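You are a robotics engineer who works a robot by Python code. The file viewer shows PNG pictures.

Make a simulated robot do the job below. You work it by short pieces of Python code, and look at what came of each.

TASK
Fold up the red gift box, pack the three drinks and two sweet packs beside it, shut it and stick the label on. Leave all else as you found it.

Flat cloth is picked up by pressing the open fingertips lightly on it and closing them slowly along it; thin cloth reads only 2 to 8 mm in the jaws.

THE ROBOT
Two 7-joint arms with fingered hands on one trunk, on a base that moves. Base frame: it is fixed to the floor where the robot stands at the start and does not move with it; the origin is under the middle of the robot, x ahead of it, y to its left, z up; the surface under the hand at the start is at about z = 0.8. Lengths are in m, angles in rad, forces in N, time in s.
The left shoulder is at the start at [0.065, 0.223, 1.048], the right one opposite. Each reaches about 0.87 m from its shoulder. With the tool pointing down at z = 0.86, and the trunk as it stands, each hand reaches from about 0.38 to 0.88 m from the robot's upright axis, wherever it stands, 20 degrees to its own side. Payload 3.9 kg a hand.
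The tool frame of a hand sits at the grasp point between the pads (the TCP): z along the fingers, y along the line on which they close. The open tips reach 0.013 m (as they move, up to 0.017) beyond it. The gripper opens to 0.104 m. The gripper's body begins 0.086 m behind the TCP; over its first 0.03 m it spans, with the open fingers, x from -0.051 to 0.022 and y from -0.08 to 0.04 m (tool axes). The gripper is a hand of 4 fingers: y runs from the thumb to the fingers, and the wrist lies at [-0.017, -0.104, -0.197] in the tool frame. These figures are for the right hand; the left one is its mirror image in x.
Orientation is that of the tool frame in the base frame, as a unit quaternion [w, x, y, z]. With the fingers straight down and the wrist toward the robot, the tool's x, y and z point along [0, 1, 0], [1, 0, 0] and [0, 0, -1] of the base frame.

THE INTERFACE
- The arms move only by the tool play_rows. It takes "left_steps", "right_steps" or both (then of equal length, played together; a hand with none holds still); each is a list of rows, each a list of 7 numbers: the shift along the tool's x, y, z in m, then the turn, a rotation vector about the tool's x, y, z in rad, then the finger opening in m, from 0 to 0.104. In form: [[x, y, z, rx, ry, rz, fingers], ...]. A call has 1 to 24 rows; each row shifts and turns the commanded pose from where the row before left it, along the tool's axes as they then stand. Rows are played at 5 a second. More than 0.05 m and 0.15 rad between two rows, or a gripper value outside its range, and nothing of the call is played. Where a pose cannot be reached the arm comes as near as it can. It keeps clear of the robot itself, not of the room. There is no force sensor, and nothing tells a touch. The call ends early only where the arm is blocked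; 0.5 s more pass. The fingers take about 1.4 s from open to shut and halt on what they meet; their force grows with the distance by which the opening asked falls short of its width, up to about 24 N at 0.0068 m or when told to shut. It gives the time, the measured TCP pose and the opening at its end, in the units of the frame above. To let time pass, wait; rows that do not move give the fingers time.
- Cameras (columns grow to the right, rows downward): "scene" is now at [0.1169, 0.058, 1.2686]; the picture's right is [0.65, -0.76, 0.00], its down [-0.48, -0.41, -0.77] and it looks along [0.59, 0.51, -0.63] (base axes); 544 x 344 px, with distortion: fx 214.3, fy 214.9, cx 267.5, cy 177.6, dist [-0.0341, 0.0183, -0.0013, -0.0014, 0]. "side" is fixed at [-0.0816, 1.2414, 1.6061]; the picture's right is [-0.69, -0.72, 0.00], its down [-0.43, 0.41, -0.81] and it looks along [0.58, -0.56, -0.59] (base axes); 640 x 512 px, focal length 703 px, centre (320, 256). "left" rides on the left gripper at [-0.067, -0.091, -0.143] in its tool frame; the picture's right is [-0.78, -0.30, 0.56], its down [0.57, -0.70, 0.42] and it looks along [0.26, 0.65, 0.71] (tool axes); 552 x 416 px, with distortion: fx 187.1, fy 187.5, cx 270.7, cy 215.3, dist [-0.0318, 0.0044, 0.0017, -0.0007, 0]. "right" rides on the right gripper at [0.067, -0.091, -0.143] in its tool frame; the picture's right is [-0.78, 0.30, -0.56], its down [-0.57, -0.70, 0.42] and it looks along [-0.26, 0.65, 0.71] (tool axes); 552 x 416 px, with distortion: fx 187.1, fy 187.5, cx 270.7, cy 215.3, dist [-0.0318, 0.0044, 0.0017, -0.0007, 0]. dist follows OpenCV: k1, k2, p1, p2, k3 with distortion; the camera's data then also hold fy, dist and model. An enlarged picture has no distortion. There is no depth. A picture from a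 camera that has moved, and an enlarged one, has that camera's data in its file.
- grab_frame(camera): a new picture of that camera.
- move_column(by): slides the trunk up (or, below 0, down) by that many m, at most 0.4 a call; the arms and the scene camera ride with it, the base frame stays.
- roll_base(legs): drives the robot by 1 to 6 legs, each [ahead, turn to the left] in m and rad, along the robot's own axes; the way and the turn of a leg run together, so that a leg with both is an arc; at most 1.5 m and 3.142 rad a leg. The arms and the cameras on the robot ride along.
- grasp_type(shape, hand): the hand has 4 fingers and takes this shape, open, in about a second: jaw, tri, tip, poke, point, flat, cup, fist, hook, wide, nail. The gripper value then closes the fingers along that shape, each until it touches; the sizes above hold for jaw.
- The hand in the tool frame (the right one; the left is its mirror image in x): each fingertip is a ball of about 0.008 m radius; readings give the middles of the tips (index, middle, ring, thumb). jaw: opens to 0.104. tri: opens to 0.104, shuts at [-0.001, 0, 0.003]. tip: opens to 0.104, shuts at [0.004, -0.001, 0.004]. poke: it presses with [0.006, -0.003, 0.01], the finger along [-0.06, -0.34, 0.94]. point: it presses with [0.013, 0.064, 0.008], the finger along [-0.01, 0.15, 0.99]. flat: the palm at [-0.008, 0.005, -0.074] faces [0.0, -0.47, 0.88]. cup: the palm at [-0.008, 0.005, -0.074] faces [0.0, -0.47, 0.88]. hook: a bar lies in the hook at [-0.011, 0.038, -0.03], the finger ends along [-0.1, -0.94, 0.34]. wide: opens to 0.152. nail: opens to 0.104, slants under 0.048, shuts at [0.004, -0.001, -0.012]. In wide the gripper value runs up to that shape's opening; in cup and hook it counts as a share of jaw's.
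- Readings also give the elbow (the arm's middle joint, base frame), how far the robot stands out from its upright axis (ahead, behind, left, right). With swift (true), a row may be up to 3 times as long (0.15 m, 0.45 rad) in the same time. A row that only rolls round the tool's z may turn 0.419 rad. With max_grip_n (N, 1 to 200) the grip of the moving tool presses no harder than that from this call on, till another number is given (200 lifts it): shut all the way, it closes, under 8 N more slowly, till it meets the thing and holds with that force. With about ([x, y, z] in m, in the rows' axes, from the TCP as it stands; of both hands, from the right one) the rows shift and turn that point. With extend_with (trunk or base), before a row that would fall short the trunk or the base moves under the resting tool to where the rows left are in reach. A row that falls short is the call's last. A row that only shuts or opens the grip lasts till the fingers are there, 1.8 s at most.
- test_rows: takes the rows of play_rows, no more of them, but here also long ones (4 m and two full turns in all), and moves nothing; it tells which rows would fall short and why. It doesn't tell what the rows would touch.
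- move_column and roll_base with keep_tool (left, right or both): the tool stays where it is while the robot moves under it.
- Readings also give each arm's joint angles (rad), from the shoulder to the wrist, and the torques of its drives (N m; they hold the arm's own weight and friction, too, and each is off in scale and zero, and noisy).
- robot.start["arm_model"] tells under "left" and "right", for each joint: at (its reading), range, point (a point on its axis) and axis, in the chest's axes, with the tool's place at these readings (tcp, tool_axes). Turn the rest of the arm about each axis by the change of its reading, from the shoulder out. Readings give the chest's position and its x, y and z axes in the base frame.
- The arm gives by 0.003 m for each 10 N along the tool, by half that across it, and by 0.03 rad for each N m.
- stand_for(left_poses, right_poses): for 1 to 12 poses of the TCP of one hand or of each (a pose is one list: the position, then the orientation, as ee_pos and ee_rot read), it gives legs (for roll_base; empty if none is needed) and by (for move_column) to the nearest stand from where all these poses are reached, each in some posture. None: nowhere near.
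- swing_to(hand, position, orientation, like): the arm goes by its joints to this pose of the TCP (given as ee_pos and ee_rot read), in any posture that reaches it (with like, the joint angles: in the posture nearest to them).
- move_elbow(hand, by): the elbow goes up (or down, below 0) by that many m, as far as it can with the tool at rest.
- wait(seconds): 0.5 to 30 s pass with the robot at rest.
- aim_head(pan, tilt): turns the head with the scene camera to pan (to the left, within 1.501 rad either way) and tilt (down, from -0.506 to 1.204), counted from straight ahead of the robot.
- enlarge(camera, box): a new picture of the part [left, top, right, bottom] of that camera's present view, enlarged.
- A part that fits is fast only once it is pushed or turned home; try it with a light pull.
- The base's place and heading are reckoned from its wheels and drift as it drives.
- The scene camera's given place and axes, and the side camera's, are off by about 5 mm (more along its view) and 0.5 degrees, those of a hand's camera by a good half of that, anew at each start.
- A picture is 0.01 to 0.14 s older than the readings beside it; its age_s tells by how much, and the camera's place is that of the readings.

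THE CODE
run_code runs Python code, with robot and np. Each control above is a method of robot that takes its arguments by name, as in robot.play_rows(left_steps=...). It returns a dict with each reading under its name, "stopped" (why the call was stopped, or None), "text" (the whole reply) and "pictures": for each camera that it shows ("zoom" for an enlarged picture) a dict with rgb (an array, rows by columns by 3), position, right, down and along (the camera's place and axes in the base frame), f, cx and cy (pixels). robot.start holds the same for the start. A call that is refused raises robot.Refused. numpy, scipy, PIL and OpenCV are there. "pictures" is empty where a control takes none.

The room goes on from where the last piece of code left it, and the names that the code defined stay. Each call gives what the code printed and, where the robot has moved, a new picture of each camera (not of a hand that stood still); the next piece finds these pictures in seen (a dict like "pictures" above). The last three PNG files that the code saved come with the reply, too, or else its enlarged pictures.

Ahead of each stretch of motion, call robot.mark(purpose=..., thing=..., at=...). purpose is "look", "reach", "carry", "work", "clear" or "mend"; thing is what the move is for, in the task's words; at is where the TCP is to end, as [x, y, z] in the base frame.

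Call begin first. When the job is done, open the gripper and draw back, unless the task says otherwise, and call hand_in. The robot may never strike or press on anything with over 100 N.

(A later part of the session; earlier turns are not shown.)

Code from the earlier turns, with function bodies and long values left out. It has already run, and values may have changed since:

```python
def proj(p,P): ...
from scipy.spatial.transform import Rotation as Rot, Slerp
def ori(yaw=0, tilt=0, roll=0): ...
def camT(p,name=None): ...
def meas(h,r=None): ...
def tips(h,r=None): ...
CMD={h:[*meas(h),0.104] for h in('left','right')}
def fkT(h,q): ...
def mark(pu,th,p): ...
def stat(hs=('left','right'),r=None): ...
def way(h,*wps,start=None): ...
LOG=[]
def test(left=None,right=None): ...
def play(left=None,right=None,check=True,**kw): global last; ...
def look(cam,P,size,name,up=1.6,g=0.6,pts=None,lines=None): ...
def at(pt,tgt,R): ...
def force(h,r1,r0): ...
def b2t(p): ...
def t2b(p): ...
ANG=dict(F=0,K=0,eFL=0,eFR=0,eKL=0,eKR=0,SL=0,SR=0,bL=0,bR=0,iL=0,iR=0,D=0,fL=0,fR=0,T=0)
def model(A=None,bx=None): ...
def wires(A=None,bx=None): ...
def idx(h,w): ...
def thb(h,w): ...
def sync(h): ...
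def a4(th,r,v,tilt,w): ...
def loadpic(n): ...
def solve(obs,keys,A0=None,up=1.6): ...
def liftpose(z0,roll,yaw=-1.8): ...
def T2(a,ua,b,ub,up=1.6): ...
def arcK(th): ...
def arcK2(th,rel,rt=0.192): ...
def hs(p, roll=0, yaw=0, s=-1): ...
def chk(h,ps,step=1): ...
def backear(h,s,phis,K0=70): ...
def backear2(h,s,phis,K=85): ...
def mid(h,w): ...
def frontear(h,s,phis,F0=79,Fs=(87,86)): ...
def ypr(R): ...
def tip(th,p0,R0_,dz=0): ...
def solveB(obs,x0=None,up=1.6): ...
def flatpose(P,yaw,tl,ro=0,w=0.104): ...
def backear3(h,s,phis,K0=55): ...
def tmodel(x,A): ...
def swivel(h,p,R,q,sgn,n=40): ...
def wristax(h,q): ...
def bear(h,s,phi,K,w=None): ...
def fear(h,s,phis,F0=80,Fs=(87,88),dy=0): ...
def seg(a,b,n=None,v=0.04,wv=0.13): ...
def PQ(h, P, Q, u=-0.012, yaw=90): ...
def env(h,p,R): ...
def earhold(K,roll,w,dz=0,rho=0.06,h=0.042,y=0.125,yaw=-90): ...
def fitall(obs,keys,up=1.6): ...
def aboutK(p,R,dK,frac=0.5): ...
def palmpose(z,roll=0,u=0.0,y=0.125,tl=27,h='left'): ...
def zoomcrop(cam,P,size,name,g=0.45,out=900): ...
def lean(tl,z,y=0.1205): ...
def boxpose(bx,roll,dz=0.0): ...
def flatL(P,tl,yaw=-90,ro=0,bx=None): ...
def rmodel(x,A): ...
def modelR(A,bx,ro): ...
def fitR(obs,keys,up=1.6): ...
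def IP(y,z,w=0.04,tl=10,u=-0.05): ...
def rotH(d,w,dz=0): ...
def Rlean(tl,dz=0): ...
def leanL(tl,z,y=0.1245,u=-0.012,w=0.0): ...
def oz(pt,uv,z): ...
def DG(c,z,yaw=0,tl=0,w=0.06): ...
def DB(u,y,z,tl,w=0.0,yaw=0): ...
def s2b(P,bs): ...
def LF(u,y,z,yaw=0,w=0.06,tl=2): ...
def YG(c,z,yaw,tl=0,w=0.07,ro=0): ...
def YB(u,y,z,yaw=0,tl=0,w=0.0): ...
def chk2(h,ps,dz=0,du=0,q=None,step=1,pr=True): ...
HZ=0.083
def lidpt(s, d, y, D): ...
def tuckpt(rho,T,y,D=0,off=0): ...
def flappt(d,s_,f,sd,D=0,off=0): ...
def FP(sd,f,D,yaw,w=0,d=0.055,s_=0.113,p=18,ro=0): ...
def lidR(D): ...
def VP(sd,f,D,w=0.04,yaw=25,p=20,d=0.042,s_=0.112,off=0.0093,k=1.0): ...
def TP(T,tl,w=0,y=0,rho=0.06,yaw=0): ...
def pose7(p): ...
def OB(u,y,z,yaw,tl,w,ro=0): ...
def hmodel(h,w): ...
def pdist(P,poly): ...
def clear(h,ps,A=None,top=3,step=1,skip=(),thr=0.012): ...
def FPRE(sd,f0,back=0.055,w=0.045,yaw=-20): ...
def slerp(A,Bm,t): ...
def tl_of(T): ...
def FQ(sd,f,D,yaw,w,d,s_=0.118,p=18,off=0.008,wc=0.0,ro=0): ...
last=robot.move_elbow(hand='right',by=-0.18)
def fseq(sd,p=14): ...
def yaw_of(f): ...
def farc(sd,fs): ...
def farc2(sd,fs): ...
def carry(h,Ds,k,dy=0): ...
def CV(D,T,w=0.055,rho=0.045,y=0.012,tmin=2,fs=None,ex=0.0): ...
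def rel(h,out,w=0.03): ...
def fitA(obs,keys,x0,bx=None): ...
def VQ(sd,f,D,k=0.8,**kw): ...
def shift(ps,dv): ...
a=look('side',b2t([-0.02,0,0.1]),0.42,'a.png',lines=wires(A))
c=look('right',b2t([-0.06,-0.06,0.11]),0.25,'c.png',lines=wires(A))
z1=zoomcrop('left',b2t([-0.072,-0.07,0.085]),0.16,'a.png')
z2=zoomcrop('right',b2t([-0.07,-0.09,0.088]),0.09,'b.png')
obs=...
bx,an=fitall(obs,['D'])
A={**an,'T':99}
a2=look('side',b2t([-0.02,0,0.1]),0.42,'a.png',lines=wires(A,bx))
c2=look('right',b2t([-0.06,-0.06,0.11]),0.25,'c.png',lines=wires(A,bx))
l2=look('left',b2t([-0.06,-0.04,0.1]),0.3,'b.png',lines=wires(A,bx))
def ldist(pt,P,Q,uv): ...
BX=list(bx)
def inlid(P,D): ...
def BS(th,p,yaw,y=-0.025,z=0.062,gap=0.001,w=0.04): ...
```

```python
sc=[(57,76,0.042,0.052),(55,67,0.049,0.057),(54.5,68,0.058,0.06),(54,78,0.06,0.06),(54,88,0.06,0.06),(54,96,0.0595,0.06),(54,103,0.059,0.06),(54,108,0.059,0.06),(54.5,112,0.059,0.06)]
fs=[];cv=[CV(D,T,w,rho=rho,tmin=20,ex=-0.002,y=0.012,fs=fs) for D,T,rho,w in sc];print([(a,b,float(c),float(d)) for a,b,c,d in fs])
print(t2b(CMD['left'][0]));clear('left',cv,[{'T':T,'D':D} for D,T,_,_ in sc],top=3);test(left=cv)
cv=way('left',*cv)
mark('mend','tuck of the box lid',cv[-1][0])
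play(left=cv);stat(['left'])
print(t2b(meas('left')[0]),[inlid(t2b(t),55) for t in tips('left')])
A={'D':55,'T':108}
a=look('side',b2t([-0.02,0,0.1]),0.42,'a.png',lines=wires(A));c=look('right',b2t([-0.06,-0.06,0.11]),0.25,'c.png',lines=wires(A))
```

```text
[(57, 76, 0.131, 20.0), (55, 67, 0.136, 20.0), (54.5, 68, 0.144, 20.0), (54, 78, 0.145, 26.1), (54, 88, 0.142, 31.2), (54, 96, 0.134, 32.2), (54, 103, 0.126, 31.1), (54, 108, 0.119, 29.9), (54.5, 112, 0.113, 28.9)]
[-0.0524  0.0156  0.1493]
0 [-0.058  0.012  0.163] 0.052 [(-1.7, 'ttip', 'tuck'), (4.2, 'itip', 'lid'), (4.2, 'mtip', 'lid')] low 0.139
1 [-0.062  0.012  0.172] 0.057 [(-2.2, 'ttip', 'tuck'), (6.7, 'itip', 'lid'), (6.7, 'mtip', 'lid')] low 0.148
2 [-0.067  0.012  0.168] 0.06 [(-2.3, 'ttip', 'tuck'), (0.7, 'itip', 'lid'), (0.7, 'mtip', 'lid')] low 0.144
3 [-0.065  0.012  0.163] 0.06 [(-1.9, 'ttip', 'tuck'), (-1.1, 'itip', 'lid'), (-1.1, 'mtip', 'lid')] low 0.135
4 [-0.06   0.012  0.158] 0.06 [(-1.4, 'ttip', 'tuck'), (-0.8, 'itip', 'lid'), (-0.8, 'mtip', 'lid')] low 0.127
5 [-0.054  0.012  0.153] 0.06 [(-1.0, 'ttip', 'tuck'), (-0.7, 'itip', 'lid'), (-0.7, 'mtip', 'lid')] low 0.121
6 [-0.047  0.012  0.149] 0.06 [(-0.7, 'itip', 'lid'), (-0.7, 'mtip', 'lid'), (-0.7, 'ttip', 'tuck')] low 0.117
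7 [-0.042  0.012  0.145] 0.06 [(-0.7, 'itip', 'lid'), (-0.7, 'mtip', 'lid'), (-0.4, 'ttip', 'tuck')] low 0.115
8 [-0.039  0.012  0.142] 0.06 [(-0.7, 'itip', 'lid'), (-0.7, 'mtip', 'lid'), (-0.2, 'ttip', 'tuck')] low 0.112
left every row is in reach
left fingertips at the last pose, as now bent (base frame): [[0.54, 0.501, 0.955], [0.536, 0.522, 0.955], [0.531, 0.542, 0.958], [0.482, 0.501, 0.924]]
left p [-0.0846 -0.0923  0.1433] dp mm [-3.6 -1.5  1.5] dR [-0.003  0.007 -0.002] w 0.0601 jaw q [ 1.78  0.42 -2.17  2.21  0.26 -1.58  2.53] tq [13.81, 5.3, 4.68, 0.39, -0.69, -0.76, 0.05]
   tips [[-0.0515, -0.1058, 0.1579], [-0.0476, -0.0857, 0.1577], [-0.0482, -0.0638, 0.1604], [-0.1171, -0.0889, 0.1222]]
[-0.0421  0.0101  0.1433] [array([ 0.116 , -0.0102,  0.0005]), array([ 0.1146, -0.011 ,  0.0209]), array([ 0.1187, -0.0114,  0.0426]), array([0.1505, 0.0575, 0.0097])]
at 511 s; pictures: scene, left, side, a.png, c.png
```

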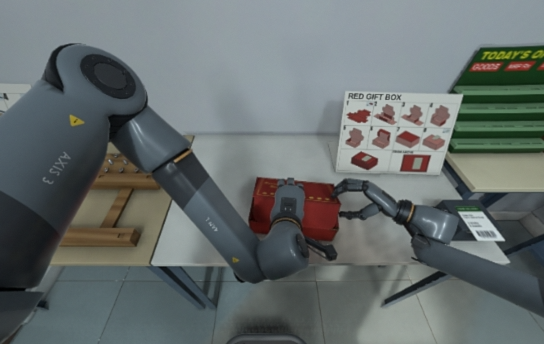

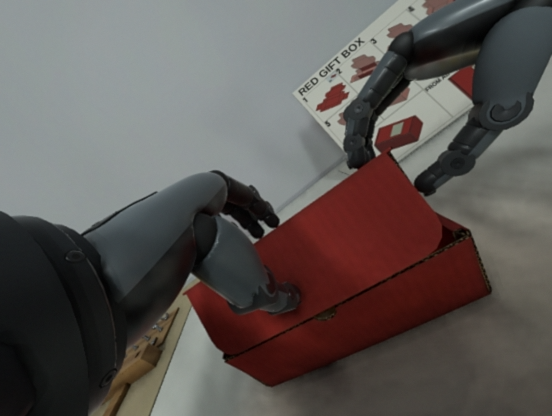

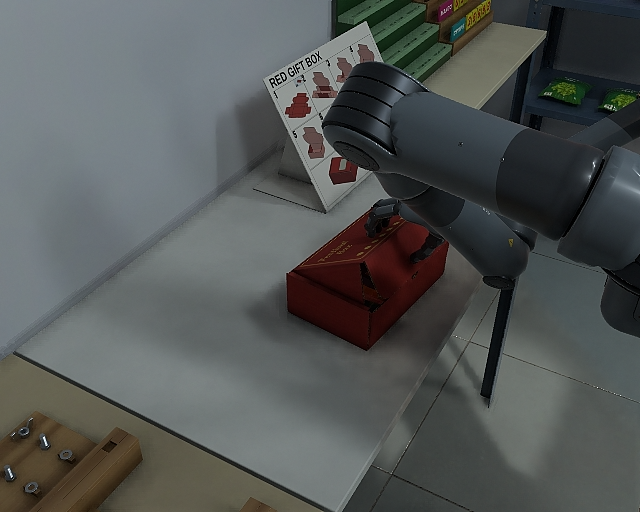

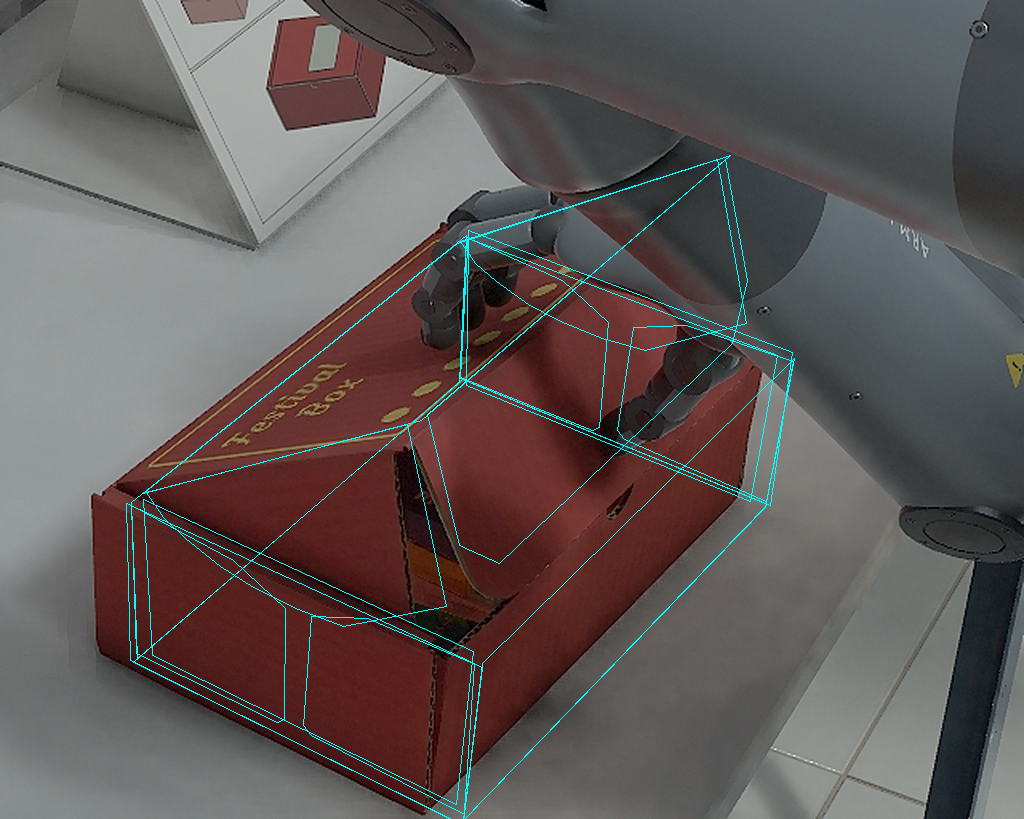

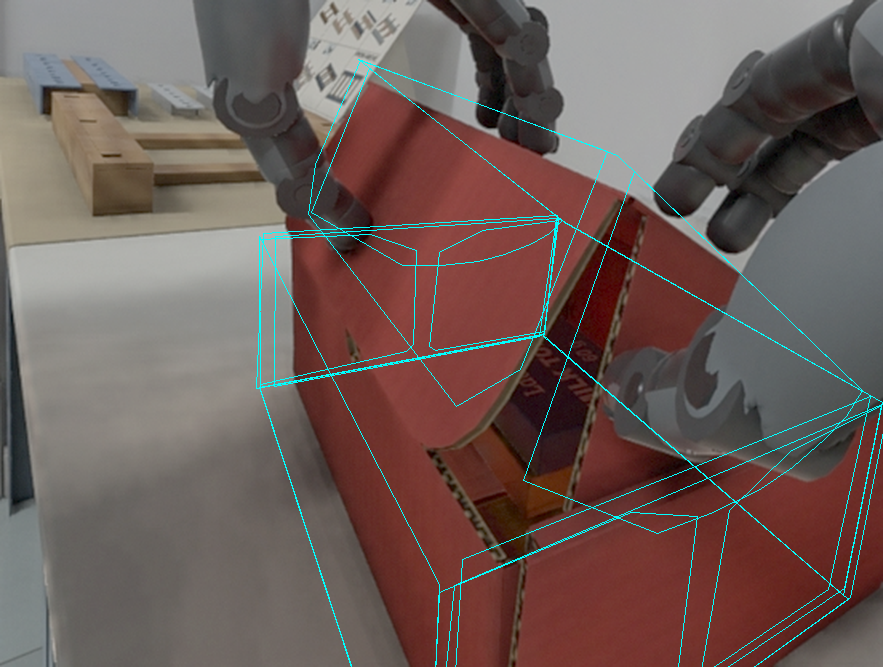

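```python
obs=[(a,(0.083,0.1288,0),0,(99,651)),(a,(-0.083,0.1288,0),0,(424,812)),(a,(0.083,0.1288,0.086),0,(92,494)),(a,(-0.087,0.125,0.083),0,(441,659)),(a,(-0.083,-0.125,0),0,(740,492)),(a,(0.083,-0.1288,0.086),0,(445,224)),
 (a,'lid',1,(403,443)),(a,'flapL',7,(412,628)),(c,'lid',2,(628,203)),(c,'flapR',7,(568,510)),(c,'lid',1,(370,82)),(c,(-0.087,-0.125,0.083),0,(503,560))]
bx,an=fitall(obs,['D'])
for T in(88,91,94,97):
    M=model({'D':an['D'],'T':T},bx)['tuck'];print(T,round(ldist(c,M[5],M[4],(512,380)),1),round(ldist(a,M[0],M[1],(461,563)),1))
BX=list(bx);by=np.degrees(BX[2]);ANG.update(D=an['D'])
for h in('left','right'):print(h,[inlid(t2b(t),an['D']) for t in tips(h)],t2b(meas(h)[0]))
def BS(yaw,tl,ro,y=0.0,z=0.062,gap=0.001,w=0.02):
    R=ori(by+yaw,tl,ro);return (at(idx('right',w),b2t([0.0908+gap,y,z]),R),R,w)
for yaw,tl,ro in((90,0,-10),(90,0,10),(75,20,10),(75,20,0),(75,30,5),(70,35,10),(60,35,10),(80,35,0)):
    ps=BS(yaw,tl,ro);print(yaw,tl,ro,'rot',round(np.degrees(np.linalg.norm(Rot.from_matrix(ps[1]@CMD['right'][1].T).as_rotvec()))));clear('right',[ps],top=6,thr=0.03);chk2('right',way('right',ps),step=100)
```

```text
[-0.0283 -0.1074 -0.1162] {'D': 60.6} [-1.7  0.9  2.   3.4 -0.5 -3.7  8.1 -4.6 -4.5  7.6 -4.9 -6.1 -1.9  1.6 -2.1 -5.3  2.7  2.8 -0.3 -0.6  0.6  3.8 -5.7  0.1]
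88 5.5 -4.9
91 -3.1 0.4
94 -11.7 5.8
97 -20.3 11.4
left [array([ 0.1281, -0.0138, -0.0011]), array([ 0.1266, -0.0144,  0.0193]), array([ 0.1306, -0.0153,  0.041 ]), array([0.169 , 0.0502, 0.0081])] [-0.0577  0.0085  0.1433]
right [array([ 0.1348, -0.014 , -0.102 ]), array([ 0.1166, -0.0136, -0.1092]), array([ 0.0986, -0.0139, -0.1216]), array([ 0.1407,  0.035 , -0.1303])] [-0.0397 -0.1201  0.1417]
90 0 -10 rot 69
0 [ 0.099 -0.018  0.067] 0.02 [(-5.1, 'idip', 'back'), (-3.6, 'idip', 'lid'), (-1.5, 'imid', 'lid'), (-1.3, 'imid', 'back'), (0.6, 'itip', 'back'), (1.4, 'tip_', 'lid')] low 0.054
[-0.064 -0.212  0.134] [ 0.11  1.37 -0.82  1.87  0.16  0.62  1.19] e 0.0 mg 0.64 3 elb [-0.43 -0.52  0.35] wr [-0.14 -0.41  0.19]
[ 0.068 -0.136  0.067] [ 1.14  0.95 -1.53  1.26 -0.88  0.67  1.71] e 0.0 mg 1.04 2 elb [-0.23 -0.42  0.39] wr [ 0.04 -0.24  0.26]
90 0 10 rot 65
0 [ 0.1   -0.017  0.064] 0.02 [(0.5, 'itip', 'back'), (0.9, 'idip', 'back'), (1.7, 'idip', 'lid'), (6.1, 'imid', 'back'), (6.1, 'imid', 'lid'), (9.3, 'tip_', 'lid')] low 0.05
[-0.062 -0.211  0.133] [ 0.17  1.38 -0.87  1.84  0.14  0.65  1.25] e 0.0 mg 0.67 3 elb [-0.42 -0.52  0.35] wr [-0.13 -0.41  0.19]
[ 0.069 -0.136  0.064] [ 1.16  0.72 -1.52  0.82 -0.73  1.1   1.71] e 0.0 mg 0.79 3 elb [-0.2  -0.36  0.36] wr [ 0.11 -0.25  0.26]
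75 20 10 rot 41
0 [ 0.096 -0.019  0.058] 0.02 [(-5.7, 'tmcp', 'back'), (-5.7, 'tmcp', 'lid'), (-5.7, 'tprox', 'back'), (-5.6, 'tip_', 'back'), (-3.5, 'tprox', 'lid'), (1.9, 'idip', 'lid')] low 0.04
[-0.055 -0.207  0.128] [ 0.18  1.34 -0.88  1.82  0.14  0.64  1.23] e 0.0 mg 0.7 3 elb [-0.42 -0.52  0.34] wr [-0.13 -0.41  0.19]
[ 0.064 -0.137  0.058] [ 0.92  0.9  -1.4   1.1  -0.37  0.8   1.51] e 0.0 mg 1.07 3 elb [-0.25 -0.42  0.33] wr [ 0.05 -0.31  0.2 ]
75 20 0 rot 44
0 [ 0.095 -0.019  0.059] 0.02 [(-12.0, 'tprox', 'back'), (-9.6, 'tip_', 'back'), (-8.8, 'tmcp', 'lid'), (-8.2, 'tprox', 'lid'), (-5.7, 'tmcp', 'back'), (-1.0, 'idip', 'lid')] low 0.042
[-0.055 -0.207  0.128] [ 0.15  1.34 -0.85  1.84  0.15  0.61  1.2 ] e 0.0 mg 0.68 3 elb [-0.42 -0.52  0.34] wr [-0.13 -0.41  0.19]
[ 0.064 -0.137  0.059] [ 0.89  1.   -1.39  1.31 -0.39  0.56  1.42] e 0.0 mg 1.18 2 elb [-0.27 -0.44  0.34] wr [ 0.02 -0.3   0.21]
75 30 5 rot 36
0 [ 0.096 -0.018  0.056] 0.02 [(-14.4, 'tmcp', 'back'), (-9.5, 'tmcp', 'lid'), (-9.4, 'tprox', 'back'), (-7.4, 'tip_', 'back'), (-0.5, 'idip', 'lid'), (1.0, 'tbase', 'lid')] low 0.035
[-0.05  -0.204  0.125] [ 0.18  1.31 -0.87  1.8   0.14  0.64  1.19] e 0.0 mg 0.72 3 elb [-0.42 -0.52  0.34] wr [-0.13 -0.41  0.18]
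[ 0.064 -0.137  0.056] [ 0.77  0.91 -1.27  1.17 -0.24  0.75  1.25] e 0.0 mg 1.13 3 elb [-0.27 -0.43  0.31] wr [ 0.03 -0.32  0.17]
70 35 10 rot 30
0 [ 0.094 -0.018  0.054] 0.02 [(-13.3, 'tmcp', 'back'), (-12.1, 'tprox', 'back'), (-10.1, 'tip_', 'back'), (-8.4, 'tbase', 'lid'), (-1.1, 'tmcp', 'lid'), (0.3, 'idip', 'lid')] low 0.032
[-0.05  -0.204  0.124] [ 0.17  1.29 -0.86  1.79  0.15  0.65  1.19] e 0.0 mg 0.72 3 elb [-0.42 -0.52  0.33] wr [-0.13 -0.41  0.18]
[ 0.064 -0.136  0.054] [ 0.72  0.87 -1.23  1.13 -0.15  0.79  1.21] e 0.0 mg 1.1 3 elb [-0.28 -0.43  0.29] wr [ 0.02 -0.33  0.15]
60 35 10 rot 25
0 [ 0.091 -0.018  0.054] 0.02 [(-16.9, 'tbase', 'lid'), (-7.6, 'ttip', 'back'), (-7.4, 'tdist', 'back'), (-6.0, 'cam', 'flapR'), (-4.8, 'tip_', 'back'), (-0.1, 'idip', 'lid')] low 0.032
[-0.051 -0.204  0.124] [ 0.13  1.3  -0.83  1.83  0.17  0.6   1.16] e 0.0 mg 0.69 3 elb [-0.43 -0.52  0.33] wr [-0.13 -0.4   0.18]
[ 0.06  -0.136  0.054] [ 0.61  0.94 -1.16  1.35 -0.07  0.53  1.15] e 0.0 mg 1.16 3 elb [-0.31 -0.45  0.29] wr [-0.02 -0.32  0.15]
80 35 0 rot 38
0 [ 0.097 -0.018  0.055] 0.02 [(-12.2, 'tmcp', 'back'), (-6.8, 'tprox', 'back'), (-5.5, 'tbase', 'lid'), (-4.3, 'tip_', 'back'), (-2.8, 'tmcp', 'lid'), (-2.3, 'idip', 'lid')] low 0.033
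[-0.055 -0.207  0.127] [ 0.14  1.31 -0.84  1.81  0.16  0.66  1.17] e 0.0 mg 0.7 3 elb [-0.42 -0.52  0.33] wr [-0.13 -0.41  0.18]
[ 0.066 -0.136  0.055] [ 0.72  0.87 -1.21  1.12 -0.21  0.82  1.1 ] e 0.0 mg 1.09 3 elb [-0.28 -0.43  0.29] wr [ 0.03 -0.33  0.16]
at 511 s; pictures: none, as the robot has not moved
```

```python
ANG.update(T=90.5)
bs=BS(90,25,14,y=0.005,z=0.066,gap=0.0005,w=0.025);R1=CMD['right'][1]
pR=way('right',(b2t([0.03,-0.128,0.148]),slerp(R1,bs[1],0.25),0.035),(b2t([0.103,-0.085,0.12]),slerp(R1,bs[1],0.7),0.028),shift(bs,[0.009,-0.004,0.008]),bs+(2,))
clear('right',pR,top=4);test(right=pR);_=chk2('right',pR,step=3)
def hh(pl,pr):
    A_=hmodel('left',pl[2]);B_=hmodel('right',pr[2]);PA=pl[0]+np.array([x[1] for x in A_])@pl[1].T;PB=pr[0]+np.array([x[1] for x in B_])@pr[1].T
    d=np.linalg.norm(PA[:,None]-PB,axis=2)-np.array([x[2] for x in A_])[:,None]-np.array([x[2] for x in B_]);i,j=np.unravel_index(d.argmin(),d.shape);return round(d.min(),3),A_[i][0],B_[j][0]
print([hh(CMD['left'],p) for p in pR[::2]])
```

```text
0 [-0.004 -0.123  0.145] 0.038 [(8.4, 'ttip', 'flapR')] low 0.117
1 [ 0.03  -0.128  0.148] 0.035 [] low 0.121
2 [ 0.054 -0.114  0.139] 0.033 [(8.2, 'ttip', 'flapR'), (8.2, 'ttip', 'lid')] low 0.113
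3 [ 0.079 -0.099  0.129] 0.03 [(10.1, 'ttip', 'lid'), (10.2, 'ttip', 'flapR')] low 0.105
4 [ 0.103 -0.085  0.12 ] 0.028 [] low 0.097
5 [ 0.105 -0.063  0.102] 0.027 [(9.8, 'ttip', 'back'), (9.8, 'ttip', 'lid')] low 0.08
6 [ 0.107 -0.04   0.085] 0.026 [(10.5, 'itip', 'back'), (10.5, 'itip', 'lid')] low 0.064
7 [ 0.109 -0.018  0.067] 0.025 [(8.9, 'itip', 'back'), (11.3, 'itip', 'lid')] low 0.047
8 [ 0.105 -0.016  0.063] 0.025 [(4.4, 'itip', 'back'), (6.9, 'idip', 'back'), (6.9, 'idip', 'lid'), (10.1, 'itip', 'lid')] low 0.043
9 [ 0.1   -0.014  0.059] 0.025 [(-0.1, 'itip', 'back'), (1.7, 'idip', 'back'), (1.7, 'idip', 'lid'), (7.8, 'ttip', 'back')] low 0.039
right every row is in reach
right fingertips at the last pose, as now bent (base frame): [[0.651, 0.534, 0.868], [0.67, 0.54, 0.864], [0.691, 0.544, 0.863], [0.669, 0.486, 0.843]]
[-0.046 -0.229  0.145] [ 0.21  1.37 -0.88  1.75  0.16  0.75  1.27] e 0.0 mg 0.76 3 elb [-0.41 -0.52  0.35] wr [-0.12 -0.44  0.2 ]
[ 0.038 -0.215  0.129] [ 0.75  1.08 -1.21  1.16 -0.16  1.09  1.46] e 0.0 mg 0.92 5 elb [-0.3  -0.46  0.34] wr [ 0.03 -0.42  0.22]
[ 0.073 -0.16   0.085] [ 0.98  0.69 -1.38  0.62 -0.31  1.33  1.37] e 0.0 mg 0.59 3 elb [-0.22 -0.37  0.32] wr [ 0.11 -0.35  0.2 ]
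[ 0.07  -0.133  0.059] [ 1.01  0.57 -1.45  0.49 -0.31  1.36  1.32] e 0.0 mg 0.46 3 elb [-0.21 -0.33  0.31] wr [ 0.11 -0.31  0.18]
[(np.float64(0.089), 'idip', 'itip'), (np.float64(0.104), 'itip', 'itip'), (np.float64(0.121), 'itip', 'itip'), (np.float64(0.112), 'itip', 'ipip'), (np.float64(0.11), 'itip', 'ipip')]
at 511 s; pictures: scene, side
```

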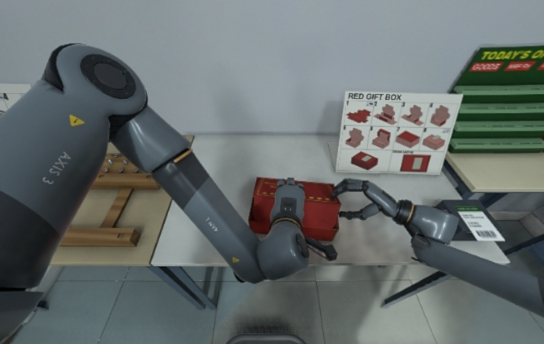

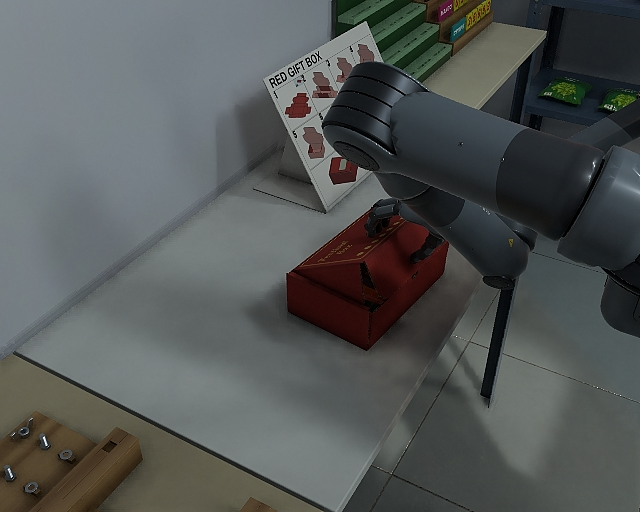

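```python
sS=camT(robot.grab_frame(camera='side')['pictures']['side']);sC=camT(robot.grab_frame(camera='scene')['pictures']['scene'])
BOARD=np.array([T2(sS,u1,sC,u2,up=1)[0] for u1,u2 in(((263,79),(345,92)),((327,211),(335,172)),((413,135),(441,175)),((366,23),(463,94)))]);print(BOARD)
for yaw,tl,ro in((90,25,14),(90,10,8),(90,5,0),(80,0,5),(70,-5,8),(60,-10,10)):
    ps=BS(yaw,tl,ro,y=0.005,z=0.069,w=0.02);q,o=chk2('right',way('right',ps),pr=False);pts=fkT('right',q)[2]
    S=hmodel('right',0.02);P=ps[0]+np.array([x[1] for x in S])@ps[1].T
    print(yaw,tl,ro,np.round(q,2),np.round(pts[5:],3).tolist(),np.round(pdist(pts[4:],BOARD),3),round((pdist(P,BOARD)-[x[2] for x in S]).min(),3));clear('right',[ps],top=6,thr=0.01)
```

```text
Traceback (most recent call last):
  File "code267", line 2, in <module>
    BOARD=np.array([T2(sS,u1,sC,u2,up=1)[0] for u1,u2 in(((263,79),(345,92)),((327,211),(335,172)),((413,135),(441,175)),((366,23),(463,94)))]);print(BOARD)
                    ~~^^^^^^^^^^^^^^^^^^
  File "code53", line 3, in T2
    X,e=tri((a,ua[0]/up,ua[1]/up),(b,ub[0]/up,ub[1]/up));return np.round(X,4),round(e[0],4)
        ~~~^^^^^^^^^^^^^^^^^^^^^^^^^^^^^^^^^^^^^^^^^^^^^
  File "code3", line 27, in tri
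    o,d=ray(p,u,v);M=np.eye(3)-np.outer(d,d);A+=M;b+=M@o;R.append((o,M))
        ~~~^^^^^^^
  File "code3", line 7, in ray
    q=cv2.undistortPointsIter(np.array([[[u,v]]],float),K,np.array(p['dist'],float),None,None,(cv2.TERM_CRITERIA_COUNT|cv2.TERM_CRITERIA_EPS,50,1e-9))[0,0]
      ^^^^^^^^^^^^^^^^^^^^^^^
AttributeError: 'list' object has no attribute 'undistortPointsIter'
at 511 s; pictures: none, as the robot has not moved
```

```python
import cv2
BOARD=np.array([T2(sS,u1,sC,u2,up=1)[0] for u1,u2 in(((263,79),(345,92)),((327,211),(335,172)),((413,135),(441,175)),((366,23),(463,94)))]);print(BOARD)
for yaw,tl,ro in((90,25,14),(90,10,8),(90,5,0),(80,0,5),(70,-5,8),(60,-10,10)):
    ps=BS(yaw,tl,ro,y=0.005,z=0.069,w=0.02);q,o=chk2('right',way('right',ps),pr=False);pts=fkT('right',q)[2]
    S=hmodel('right',0.02);P=ps[0]+np.array([x[1] for x in S])@ps[1].T
    print(yaw,tl,ro,np.round(q,2),np.round(pts[5:],3).tolist(),np.round(pdist(pts[4:],BOARD),3),round((pdist(P,BOARD)-[x[2] for x in S]).min(),3));clear('right',[ps],top=6,thr=0.01)
```

```text
[[ 0.3085 -0.2944  0.269 ]
 [ 0.1607 -0.2876  0.015 ]
 [ 0.1554 -0.7191  0.0034]
 [ 0.2897 -0.7017  0.2703]]
90 25 14 [ 1.01  0.58 -1.44  0.52 -0.32  1.35  1.33] [[0.114, -0.31, 0.188], [0.109, -0.261, 0.164]] [0.354 0.127 0.123] 0.077
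0 [ 0.1   -0.012  0.063] 0.02 [(0.4, 'itip', 'back'), (2.8, 'idip', 'back'), (2.8, 'idip', 'lid'), (8.0, 'ttip', 'back'), (8.3, 'itip', 'lid')] low 0.044
90 10 8 [ 1.08  0.76 -1.46  0.87 -0.59  1.06  1.56] [[0.098, -0.272, 0.24], [0.096, -0.232, 0.203]] [0.373 0.169 0.161] 0.119
0 [ 0.1   -0.013  0.068] 0.02 [(0.4, 'itip', 'back'), (0.8, 'idip', 'back'), (0.8, 'idip', 'lid'), (8.0, 'ttip', 'back'), (8.5, 'itip', 'lid'), (8.6, 'tip_', 'lid')] low 0.054
90 5 0 [ 1.11  0.87 -1.48  1.08 -0.72  0.87  1.64] [[0.072, -0.254, 0.258], [0.076, -0.217, 0.217]] [0.39  0.202 0.189] 0.152
0 [ 0.1   -0.013  0.071] 0.02 [(-1.6, 'idip', 'back'), (-1.6, 'idip', 'lid'), (0.5, 'itip', 'back'), (5.8, 'tip_', 'back'), (5.8, 'tip_', 'lid'), (8.5, 'itip', 'lid')] low 0.058
80 0 5 [ 1.19  0.88 -1.58  1.12 -0.74  0.81  1.9 ] [[0.069, -0.242, 0.266], [0.075, -0.209, 0.223]] [0.394 0.212 0.196] 0.162
0 [ 0.097 -0.014  0.072] 0.02 [(0.5, 'itip', 'back'), (0.7, 'tdist', 'back'), (1.0, 'tip_', 'back'), (1.0, 'tip_', 'lid'), (1.2, 'tdist', 'lid'), (1.3, 'idip', 'lid')] low 0.059
70 -5 8 [ 1.29  0.89 -1.73  1.16 -0.74  0.73  2.15] [[0.064, -0.23, 0.274], [0.071, -0.201, 0.228]] [0.401 0.223 0.205] 0.167
0 [ 0.094 -0.014  0.073] 0.02 [(-6.3, 'tdist', 'back'), (-6.3, 'tdist', 'lid'), (-5.0, 'ttip', 'back'), (-0.2, 'tip_', 'lid'), (0.3, 'tip_', 'back'), (3.1, 'ttip', 'lid')] low 0.058
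60 -10 10 [ 1.42  0.88 -1.9   1.2  -0.71  0.67  2.39] [[0.059, -0.218, 0.28], [0.068, -0.193, 0.232]] [0.408 0.233 0.213] 0.164
0 [ 0.091 -0.014  0.074] 0.02 [(-8.4, 'tdist', 'lid'), (-8.3, 'ttip', 'back'), (-5.6, 'tdist', 'back'), (-0.5, 'ttip', 'lid'), (-0.3, 'tip_', 'lid'), (0.6, 'itip', 'back')] low 0.057
at 511 s; pictures: none, as the robot has not moved
```

```python
bs=BS(86,14,10,y=0.005,z=0.067,gap=0.0,w=0.022);R1=CMD['right'][1]
pR=way('right',(b2t([0.03,-0.13,0.15]),slerp(R1,bs[1],0.25),0.035),(b2t([0.103,-0.085,0.122]),slerp(R1,bs[1],0.7),0.026),shift(bs,[0.009,-0.004,0.008]),bs+(2,))
clear('right',pR,top=2,step=2)
mark('mend','back wall of the box, to steady it',bs[0])
play(right=pR);stat(['right'])
fs=[];cv=[CV(D,T,0.06,rho=0.052,tmin=20,ex=-0.003,y=0.011,fs=fs) for D,T in((59.5,97),(59,103),(58.5,108),(58.5,113))];print(fs,t2b(CMD['left'][0]),[np.round(t2b(p[0]),4) for p in cv])
mark('work','tuck of the box lid',cv[-1][0])
play(left=way('left',*cv));stat()
print([inlid(t2b(t),59) for t in tips('left')])
A={'D':59,'T':107}
a=look('side',b2t([-0.02,0,0.1]),0.42,'a.png',lines=wires(A));c=look('left',b2t([-0.06,-0.04,0.1]),0.3,'b.png')
```

```text
0 [-0.004 -0.124  0.146] 0.038 [(9.8, 'ttip', 'flapR')] low 0.118
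2 [ 0.048 -0.119  0.143] 0.033 [] low 0.118
4 [ 0.085 -0.096  0.129] 0.028 [] low 0.107
6 [ 0.104 -0.063  0.106] 0.025 [(11.1, 'ttip', 'back'), (11.1, 'ttip', 'lid')] low 0.087
8 [ 0.107 -0.018  0.073] 0.022 [(8.4, 'itip', 'back'), (10.5, 'itip', 'lid')] low 0.056
10 [ 0.098 -0.014  0.065] 0.022 [(-0.5, 'itip', 'back'), (0.4, 'idip', 'back')] low 0.048
right p [ 0.0674 -0.1325  0.0643] dp mm [-0.2  0.3 -0.4] dR [ 0.002 -0.007  0.002] w 0.022 jaw q [ 1.04  0.79 -1.45  0.91 -0.5   1.03  1.54] tq [18.13, 6.5, 6.87, -0.13, 1.23, 0.39, -0.1]
   tips [[0.0619, -0.1133, 0.0669], [0.0807, -0.1162, 0.0634], [0.1007, -0.1185, 0.0642], [0.0629, -0.1502, 0.0573]]
[(59.5, 97, np.float64(0.122), np.float64(27.1)), (59, 103, np.float64(0.116), np.float64(26.7)), (58.5, 108, np.float64(0.111), np.float64(25.5)), (58.5, 113, np.float64(0.105), np.float64(24.5))] [-0.0543  0.0104  0.1418] [array([-0.0521,  0.011 ,  0.1402]), array([-0.0468,  0.011 ,  0.1386]), array([-0.042 ,  0.011 ,  0.1373]), array([-0.0374,  0.011 ,  0.135 ])]
left p [-0.0662 -0.0936  0.1371] dp mm [-2.1 -1.5  2.1] dR [-0.002  0.004 -0.003] w 0.0607 jaw q [ 1.77  0.46 -2.15  2.17  0.31 -1.45  2.47] tq [14.26, 4.97, 5.18, -1.02, -0.83, -0.89, 0.02]
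   tips [[-0.0322, -0.1073, 0.149], [-0.0282, -0.0873, 0.1488], [-0.0285, -0.0654, 0.1517], [-0.1023, -0.0894, 0.1171]]
right p [ 0.0686 -0.1318  0.0642] dp mm [ 1.   1.  -0.5] dR [ 0.002 -0.007  0.002] w 0.0212 jaw q [ 1.04  0.79 -1.45  0.91 -0.5   1.03  1.53] tq [18.21, 6.42, 6.54, 0.9, 1.16, 0.67, 0.04]
   tips [[0.0634, -0.1118, 0.0665], [0.0819, -0.1156, 0.0633], [0.1019, -0.1178, 0.0641], [0.0641, -0.1495, 0.0572]]
[array([ 0.1072, -0.0126, -0.0004]), array([ 0.1057, -0.0132,  0.02  ]), array([ 0.1097, -0.0143,  0.0417]), array([0.1522, 0.0517, 0.0093])]
at 515 s; pictures: scene, right, left, side, a.png, b.png
```

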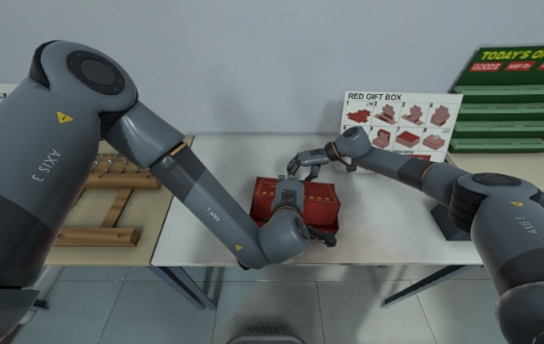

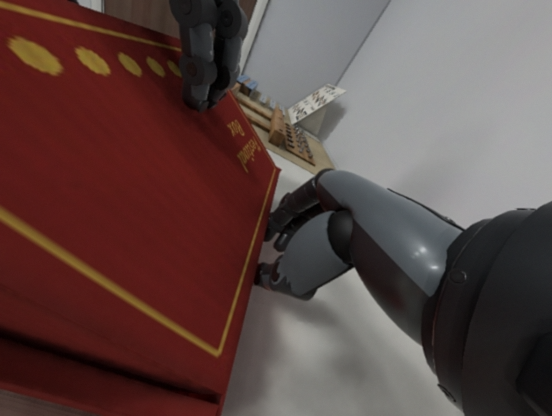

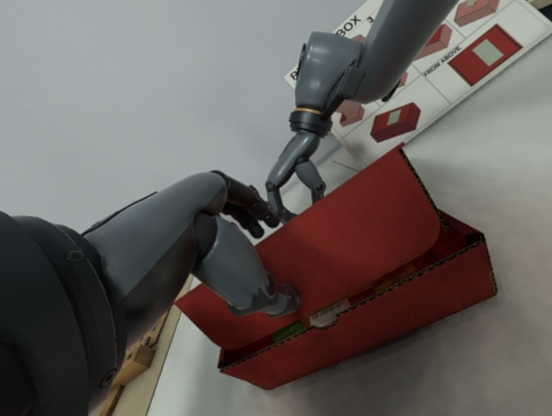

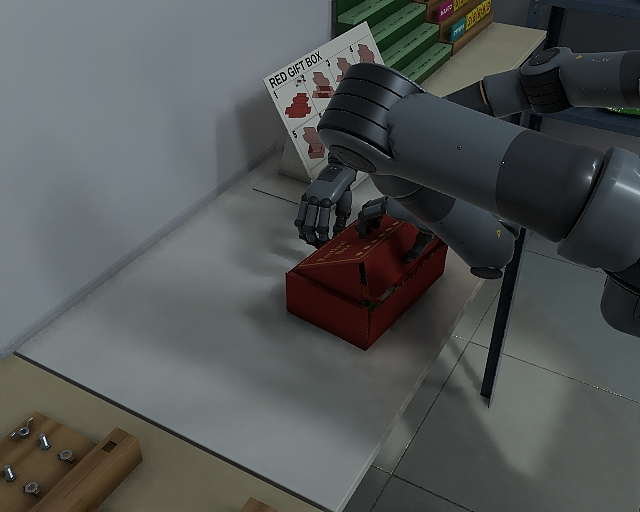

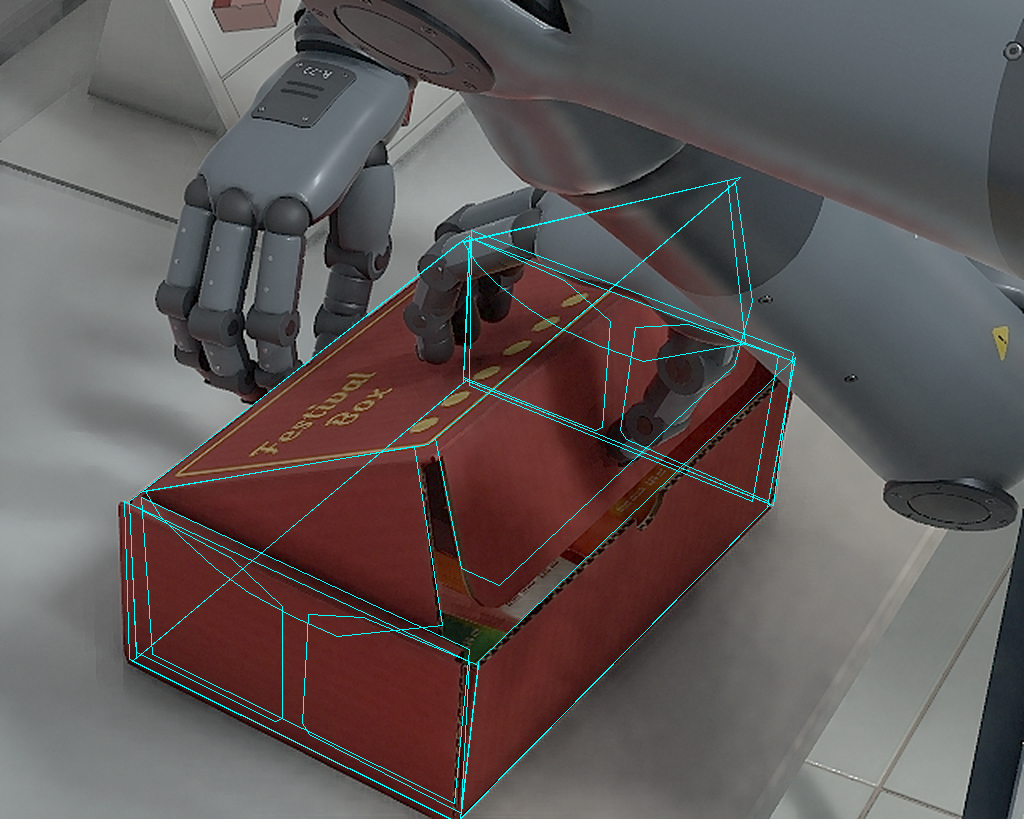

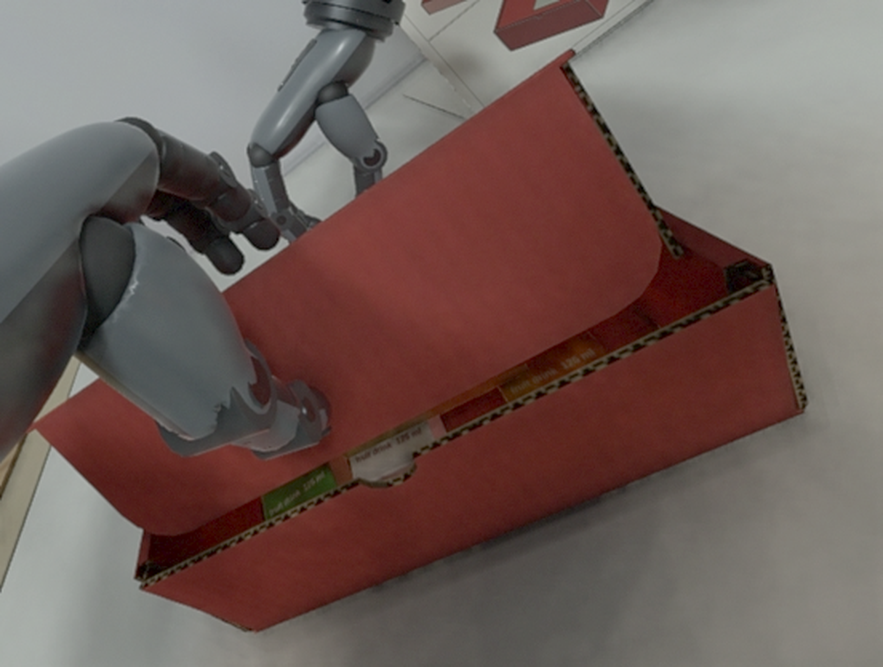

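```python
BX=[BX[0]+0.0015*np.cos(BX[2]),BX[1]+0.0015*np.sin(BX[2]),BX[2]]
fs=[];cv=[CV(D,T,0.06,rho=0.051,tmin=20,ex=-0.001,y=0.011,fs=fs) for D,T in((61,111),(64,110),(67,109))];print(fs,t2b(CMD['left'][0]),[np.round(t2b(p[0]),4) for p in cv])
mark('work','box lid and its tuck',cv[-1][0])
play(left=way('left',*cv));stat()
print([np.round(t2b(t),4) for t in tips('left')],[inlid(t2b(t),67) for t in tips('left')])
A={'D':67,'T':104}
a=look('side',b2t([-0.02,0,0.1]),0.42,'a.png',lines=wires(A));c=look('left',b2t([-0.06,-0.04,0.1]),0.3,'b.png')
```

```text
[(61, 111, np.float64(0.104), np.float64(23.7)), (64, 110, np.float64(0.105), np.float64(27.0)), (67, 109, np.float64(0.106), np.float64(30.1))] [-0.0389  0.011   0.135 ] [array([-0.04  ,  0.011 ,  0.1293]), array([-0.0433,  0.011 ,  0.1233]), array([-0.0461,  0.011 ,  0.117 ])]
left p [-0.0738 -0.0924  0.119 ] dp mm [-2.5 -1.1  2. ] dR [ 0.001  0.005 -0.004] w 0.0595 jaw q [ 1.67  0.4  -2.18  2.12  0.18 -1.59  2.5 ] tq [14.63, 5.22, 5.57, 0.23, -0.66, -0.81, 0.0]
   tips [[-0.0404, -0.1065, 0.1349], [-0.0371, -0.086, 0.1342], [-0.0376, -0.0641, 0.1369], [-0.1041, -0.0886, 0.0977]]
right p [ 0.0665 -0.1331  0.0631] dp mm [-1.  -0.4 -1.6] dR [-0.001 -0.002  0.002] w 0.0223 jaw q [ 1.04  0.79 -1.45  0.91 -0.5   1.03  1.53] tq [18.74, 6.4, 6.84, 1.79, 1.01, 0.61, 0.02]
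   tips [[0.0613, -0.1132, 0.0653], [0.0798, -0.1169, 0.0621], [0.0998, -0.1191, 0.0628], [0.062, -0.1509, 0.0562]]
[array([-0.0137, -0.0005,  0.1349]), array([-0.0128,  0.0203,  0.1342]), array([-0.0158,  0.042 ,  0.1369]), array([-0.079 ,  0.0099,  0.0977])] [array([ 0.1079, -0.0106, -0.0005]), array([ 0.1068, -0.0103,  0.0203]), array([ 0.1107, -0.0116,  0.042 ]), array([0.1535, 0.0492, 0.0099])]
at 516 s; pictures: scene, left, side, a.png, b.png
```

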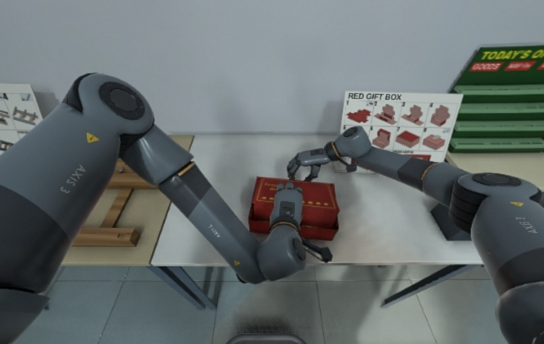

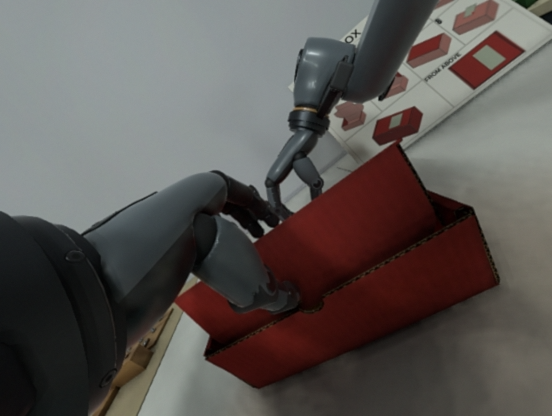

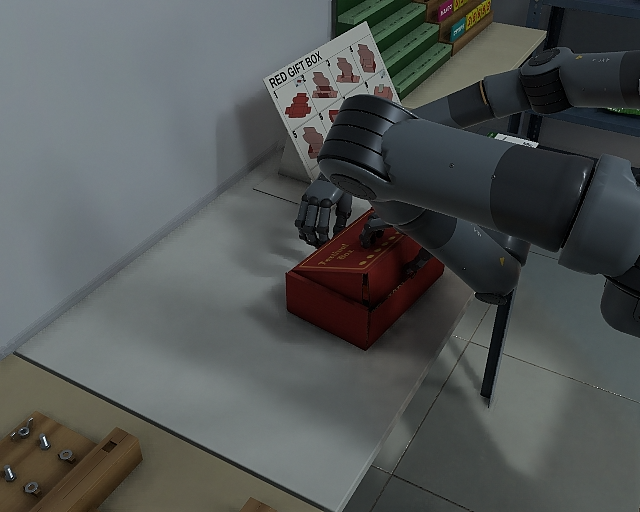

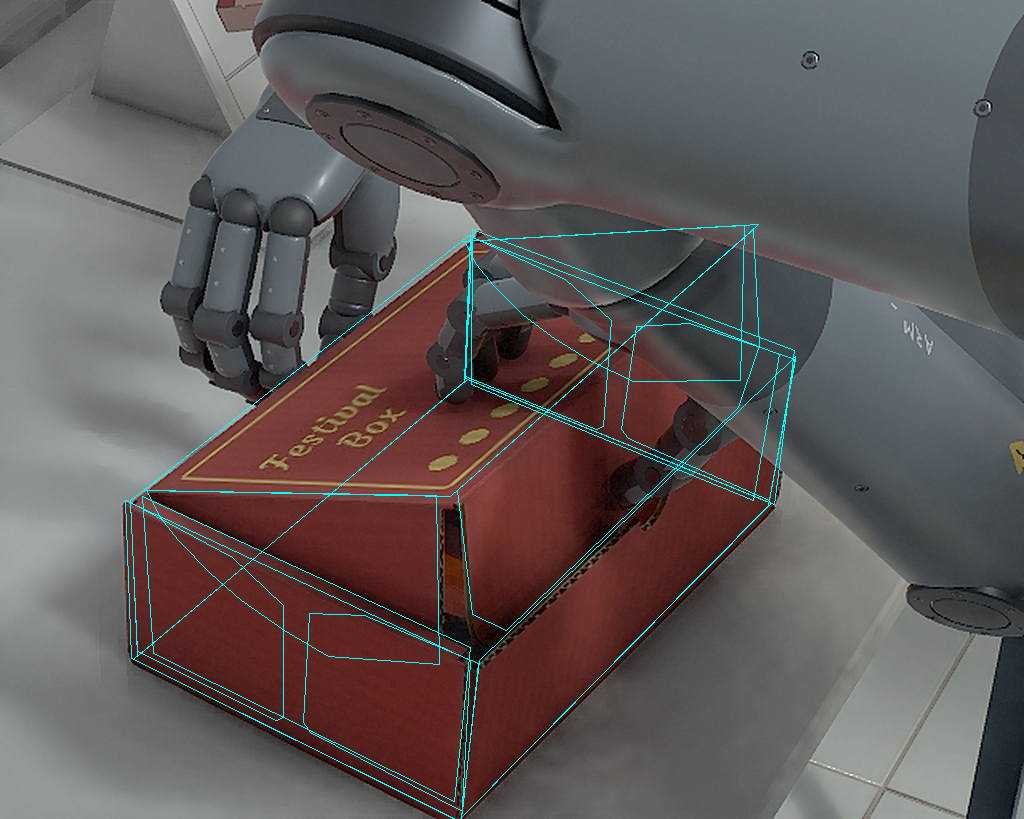

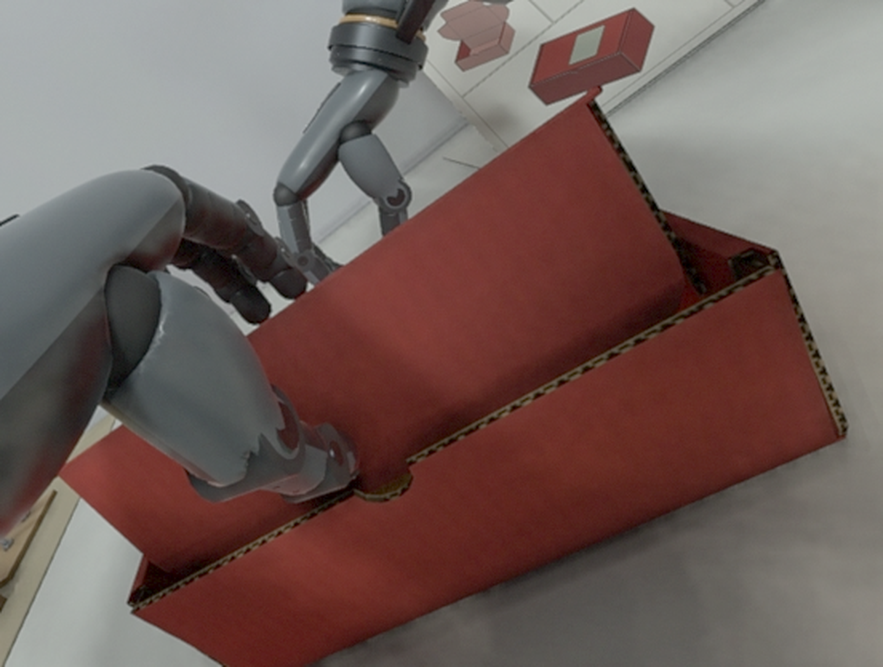

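```python
def PL(D,w,tl,s=0.108,y=0.022):
    R=ori(by,tl);return (at(mid('left',w),b2t(lidpt(s,-0.0093,y,D)),R),R,w)
pl=[PL(67.5,0.068,27),PL(68.5,0.076,23),PL(70.5,0.08,20),PL(74,0.08,17),PL(78,0.08,15,0.109),PL(82,0.08,14,0.11),PL(86,0.08,13,0.111),PL(89.5,0.08,12,0.112),PL(92,0.08,12,0.112)]
clear('left',pl,[{'D':D,'T':T} for D,T in((67,102),(68,101),(70,100),(74,98),(78,96),(82,94),(86,92),(89,90),(90,90))],top=4)
r0=last;mark('work','box lid, pressing it shut',pl[-1][0])
play(left=way('left',*pl));stat(['left']);print(force('left',last,r0))
print([np.round(t2b(t),4) for t in tips('left')])
A={'D':90,'T':89}
a=look('side',b2t([-0.02,0,0.08]),0.42,'a.png');c=look('left',b2t([-0.06,-0.04,0.08]),0.3,'b.png')
```

```text
0 [-0.054  0.011  0.117] 0.068 [(-2.9, 'itip', 'lid'), (-2.9, 'mtip', 'lid'), (-0.3, 'rtip', 'lid'), (2.5, 'ttip', 'front')] low 0.087
1 [-0.059  0.011  0.117] 0.076 [(-2.9, 'itip', 'lid'), (-2.9, 'mtip', 'lid'), (-0.1, 'rtip', 'lid'), (10.1, 'ttip', 'front')] low 0.087
2 [-0.064  0.011  0.115] 0.08 [(-2.9, 'itip', 'lid'), (-2.9, 'mtip', 'lid'), (0.2, 'rtip', 'lid')] low 0.087
3 [-0.067  0.011  0.111] 0.08 [(-1.9, 'itip', 'lid'), (-1.9, 'mtip', 'lid'), (1.5, 'rtip', 'lid')] low 0.086
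4 [-0.071  0.011  0.106] 0.08 [(-1.8, 'itip', 'lid'), (-1.8, 'mtip', 'lid'), (1.7, 'rtip', 'lid')] low 0.082
5 [-0.074  0.011  0.1  ] 0.08 [(-1.8, 'itip', 'lid'), (-1.8, 'mtip', 'lid'), (1.9, 'rtip', 'lid')] low 0.077
6 [-0.076  0.011  0.093] 0.08 [(-1.8, 'itip', 'lid'), (-1.8, 'mtip', 'lid'), (2.0, 'rtip', 'lid')] low 0.071
7 [-0.078  0.011  0.087] 0.08 [(-2.7, 'itip', 'lid'), (-2.7, 'mtip', 'lid'), (1.2, 'rtip', 'lid')] low 0.066
8 [-0.079  0.011  0.082] 0.08 [(-5.7, 'itip', 'lid'), (-5.7, 'mtip', 'lid'), (-1.7, 'rtip', 'lid')] low 0.061
left p [-0.1049 -0.0889  0.0851] dp mm [-1.4 -1.4  2.8] dR [-0.003 -0.006 -0.002] w 0.0817 jaw q [ 1.65  0.47 -2.1   2.17  0.38 -1.38  2.39] tq [11.89, 2.38, 4.82, 2.16, -0.41, 0.16, 0.05]
   tips [[-0.0589, -0.1052, 0.0912], [-0.0568, -0.0837, 0.0906], [-0.054, -0.0603, 0.095], [-0.1516, -0.0834, 0.0722]]
[3.7 1.7 3.8]
[array([-0.0322, -0.0013,  0.0912]), array([-0.0327,  0.0203,  0.0906]), array([-0.0325,  0.0439,  0.095 ]), array([-0.1268,  0.0096,  0.0722])]
at 518 s; pictures: scene, left, side, a.png, b.png
```

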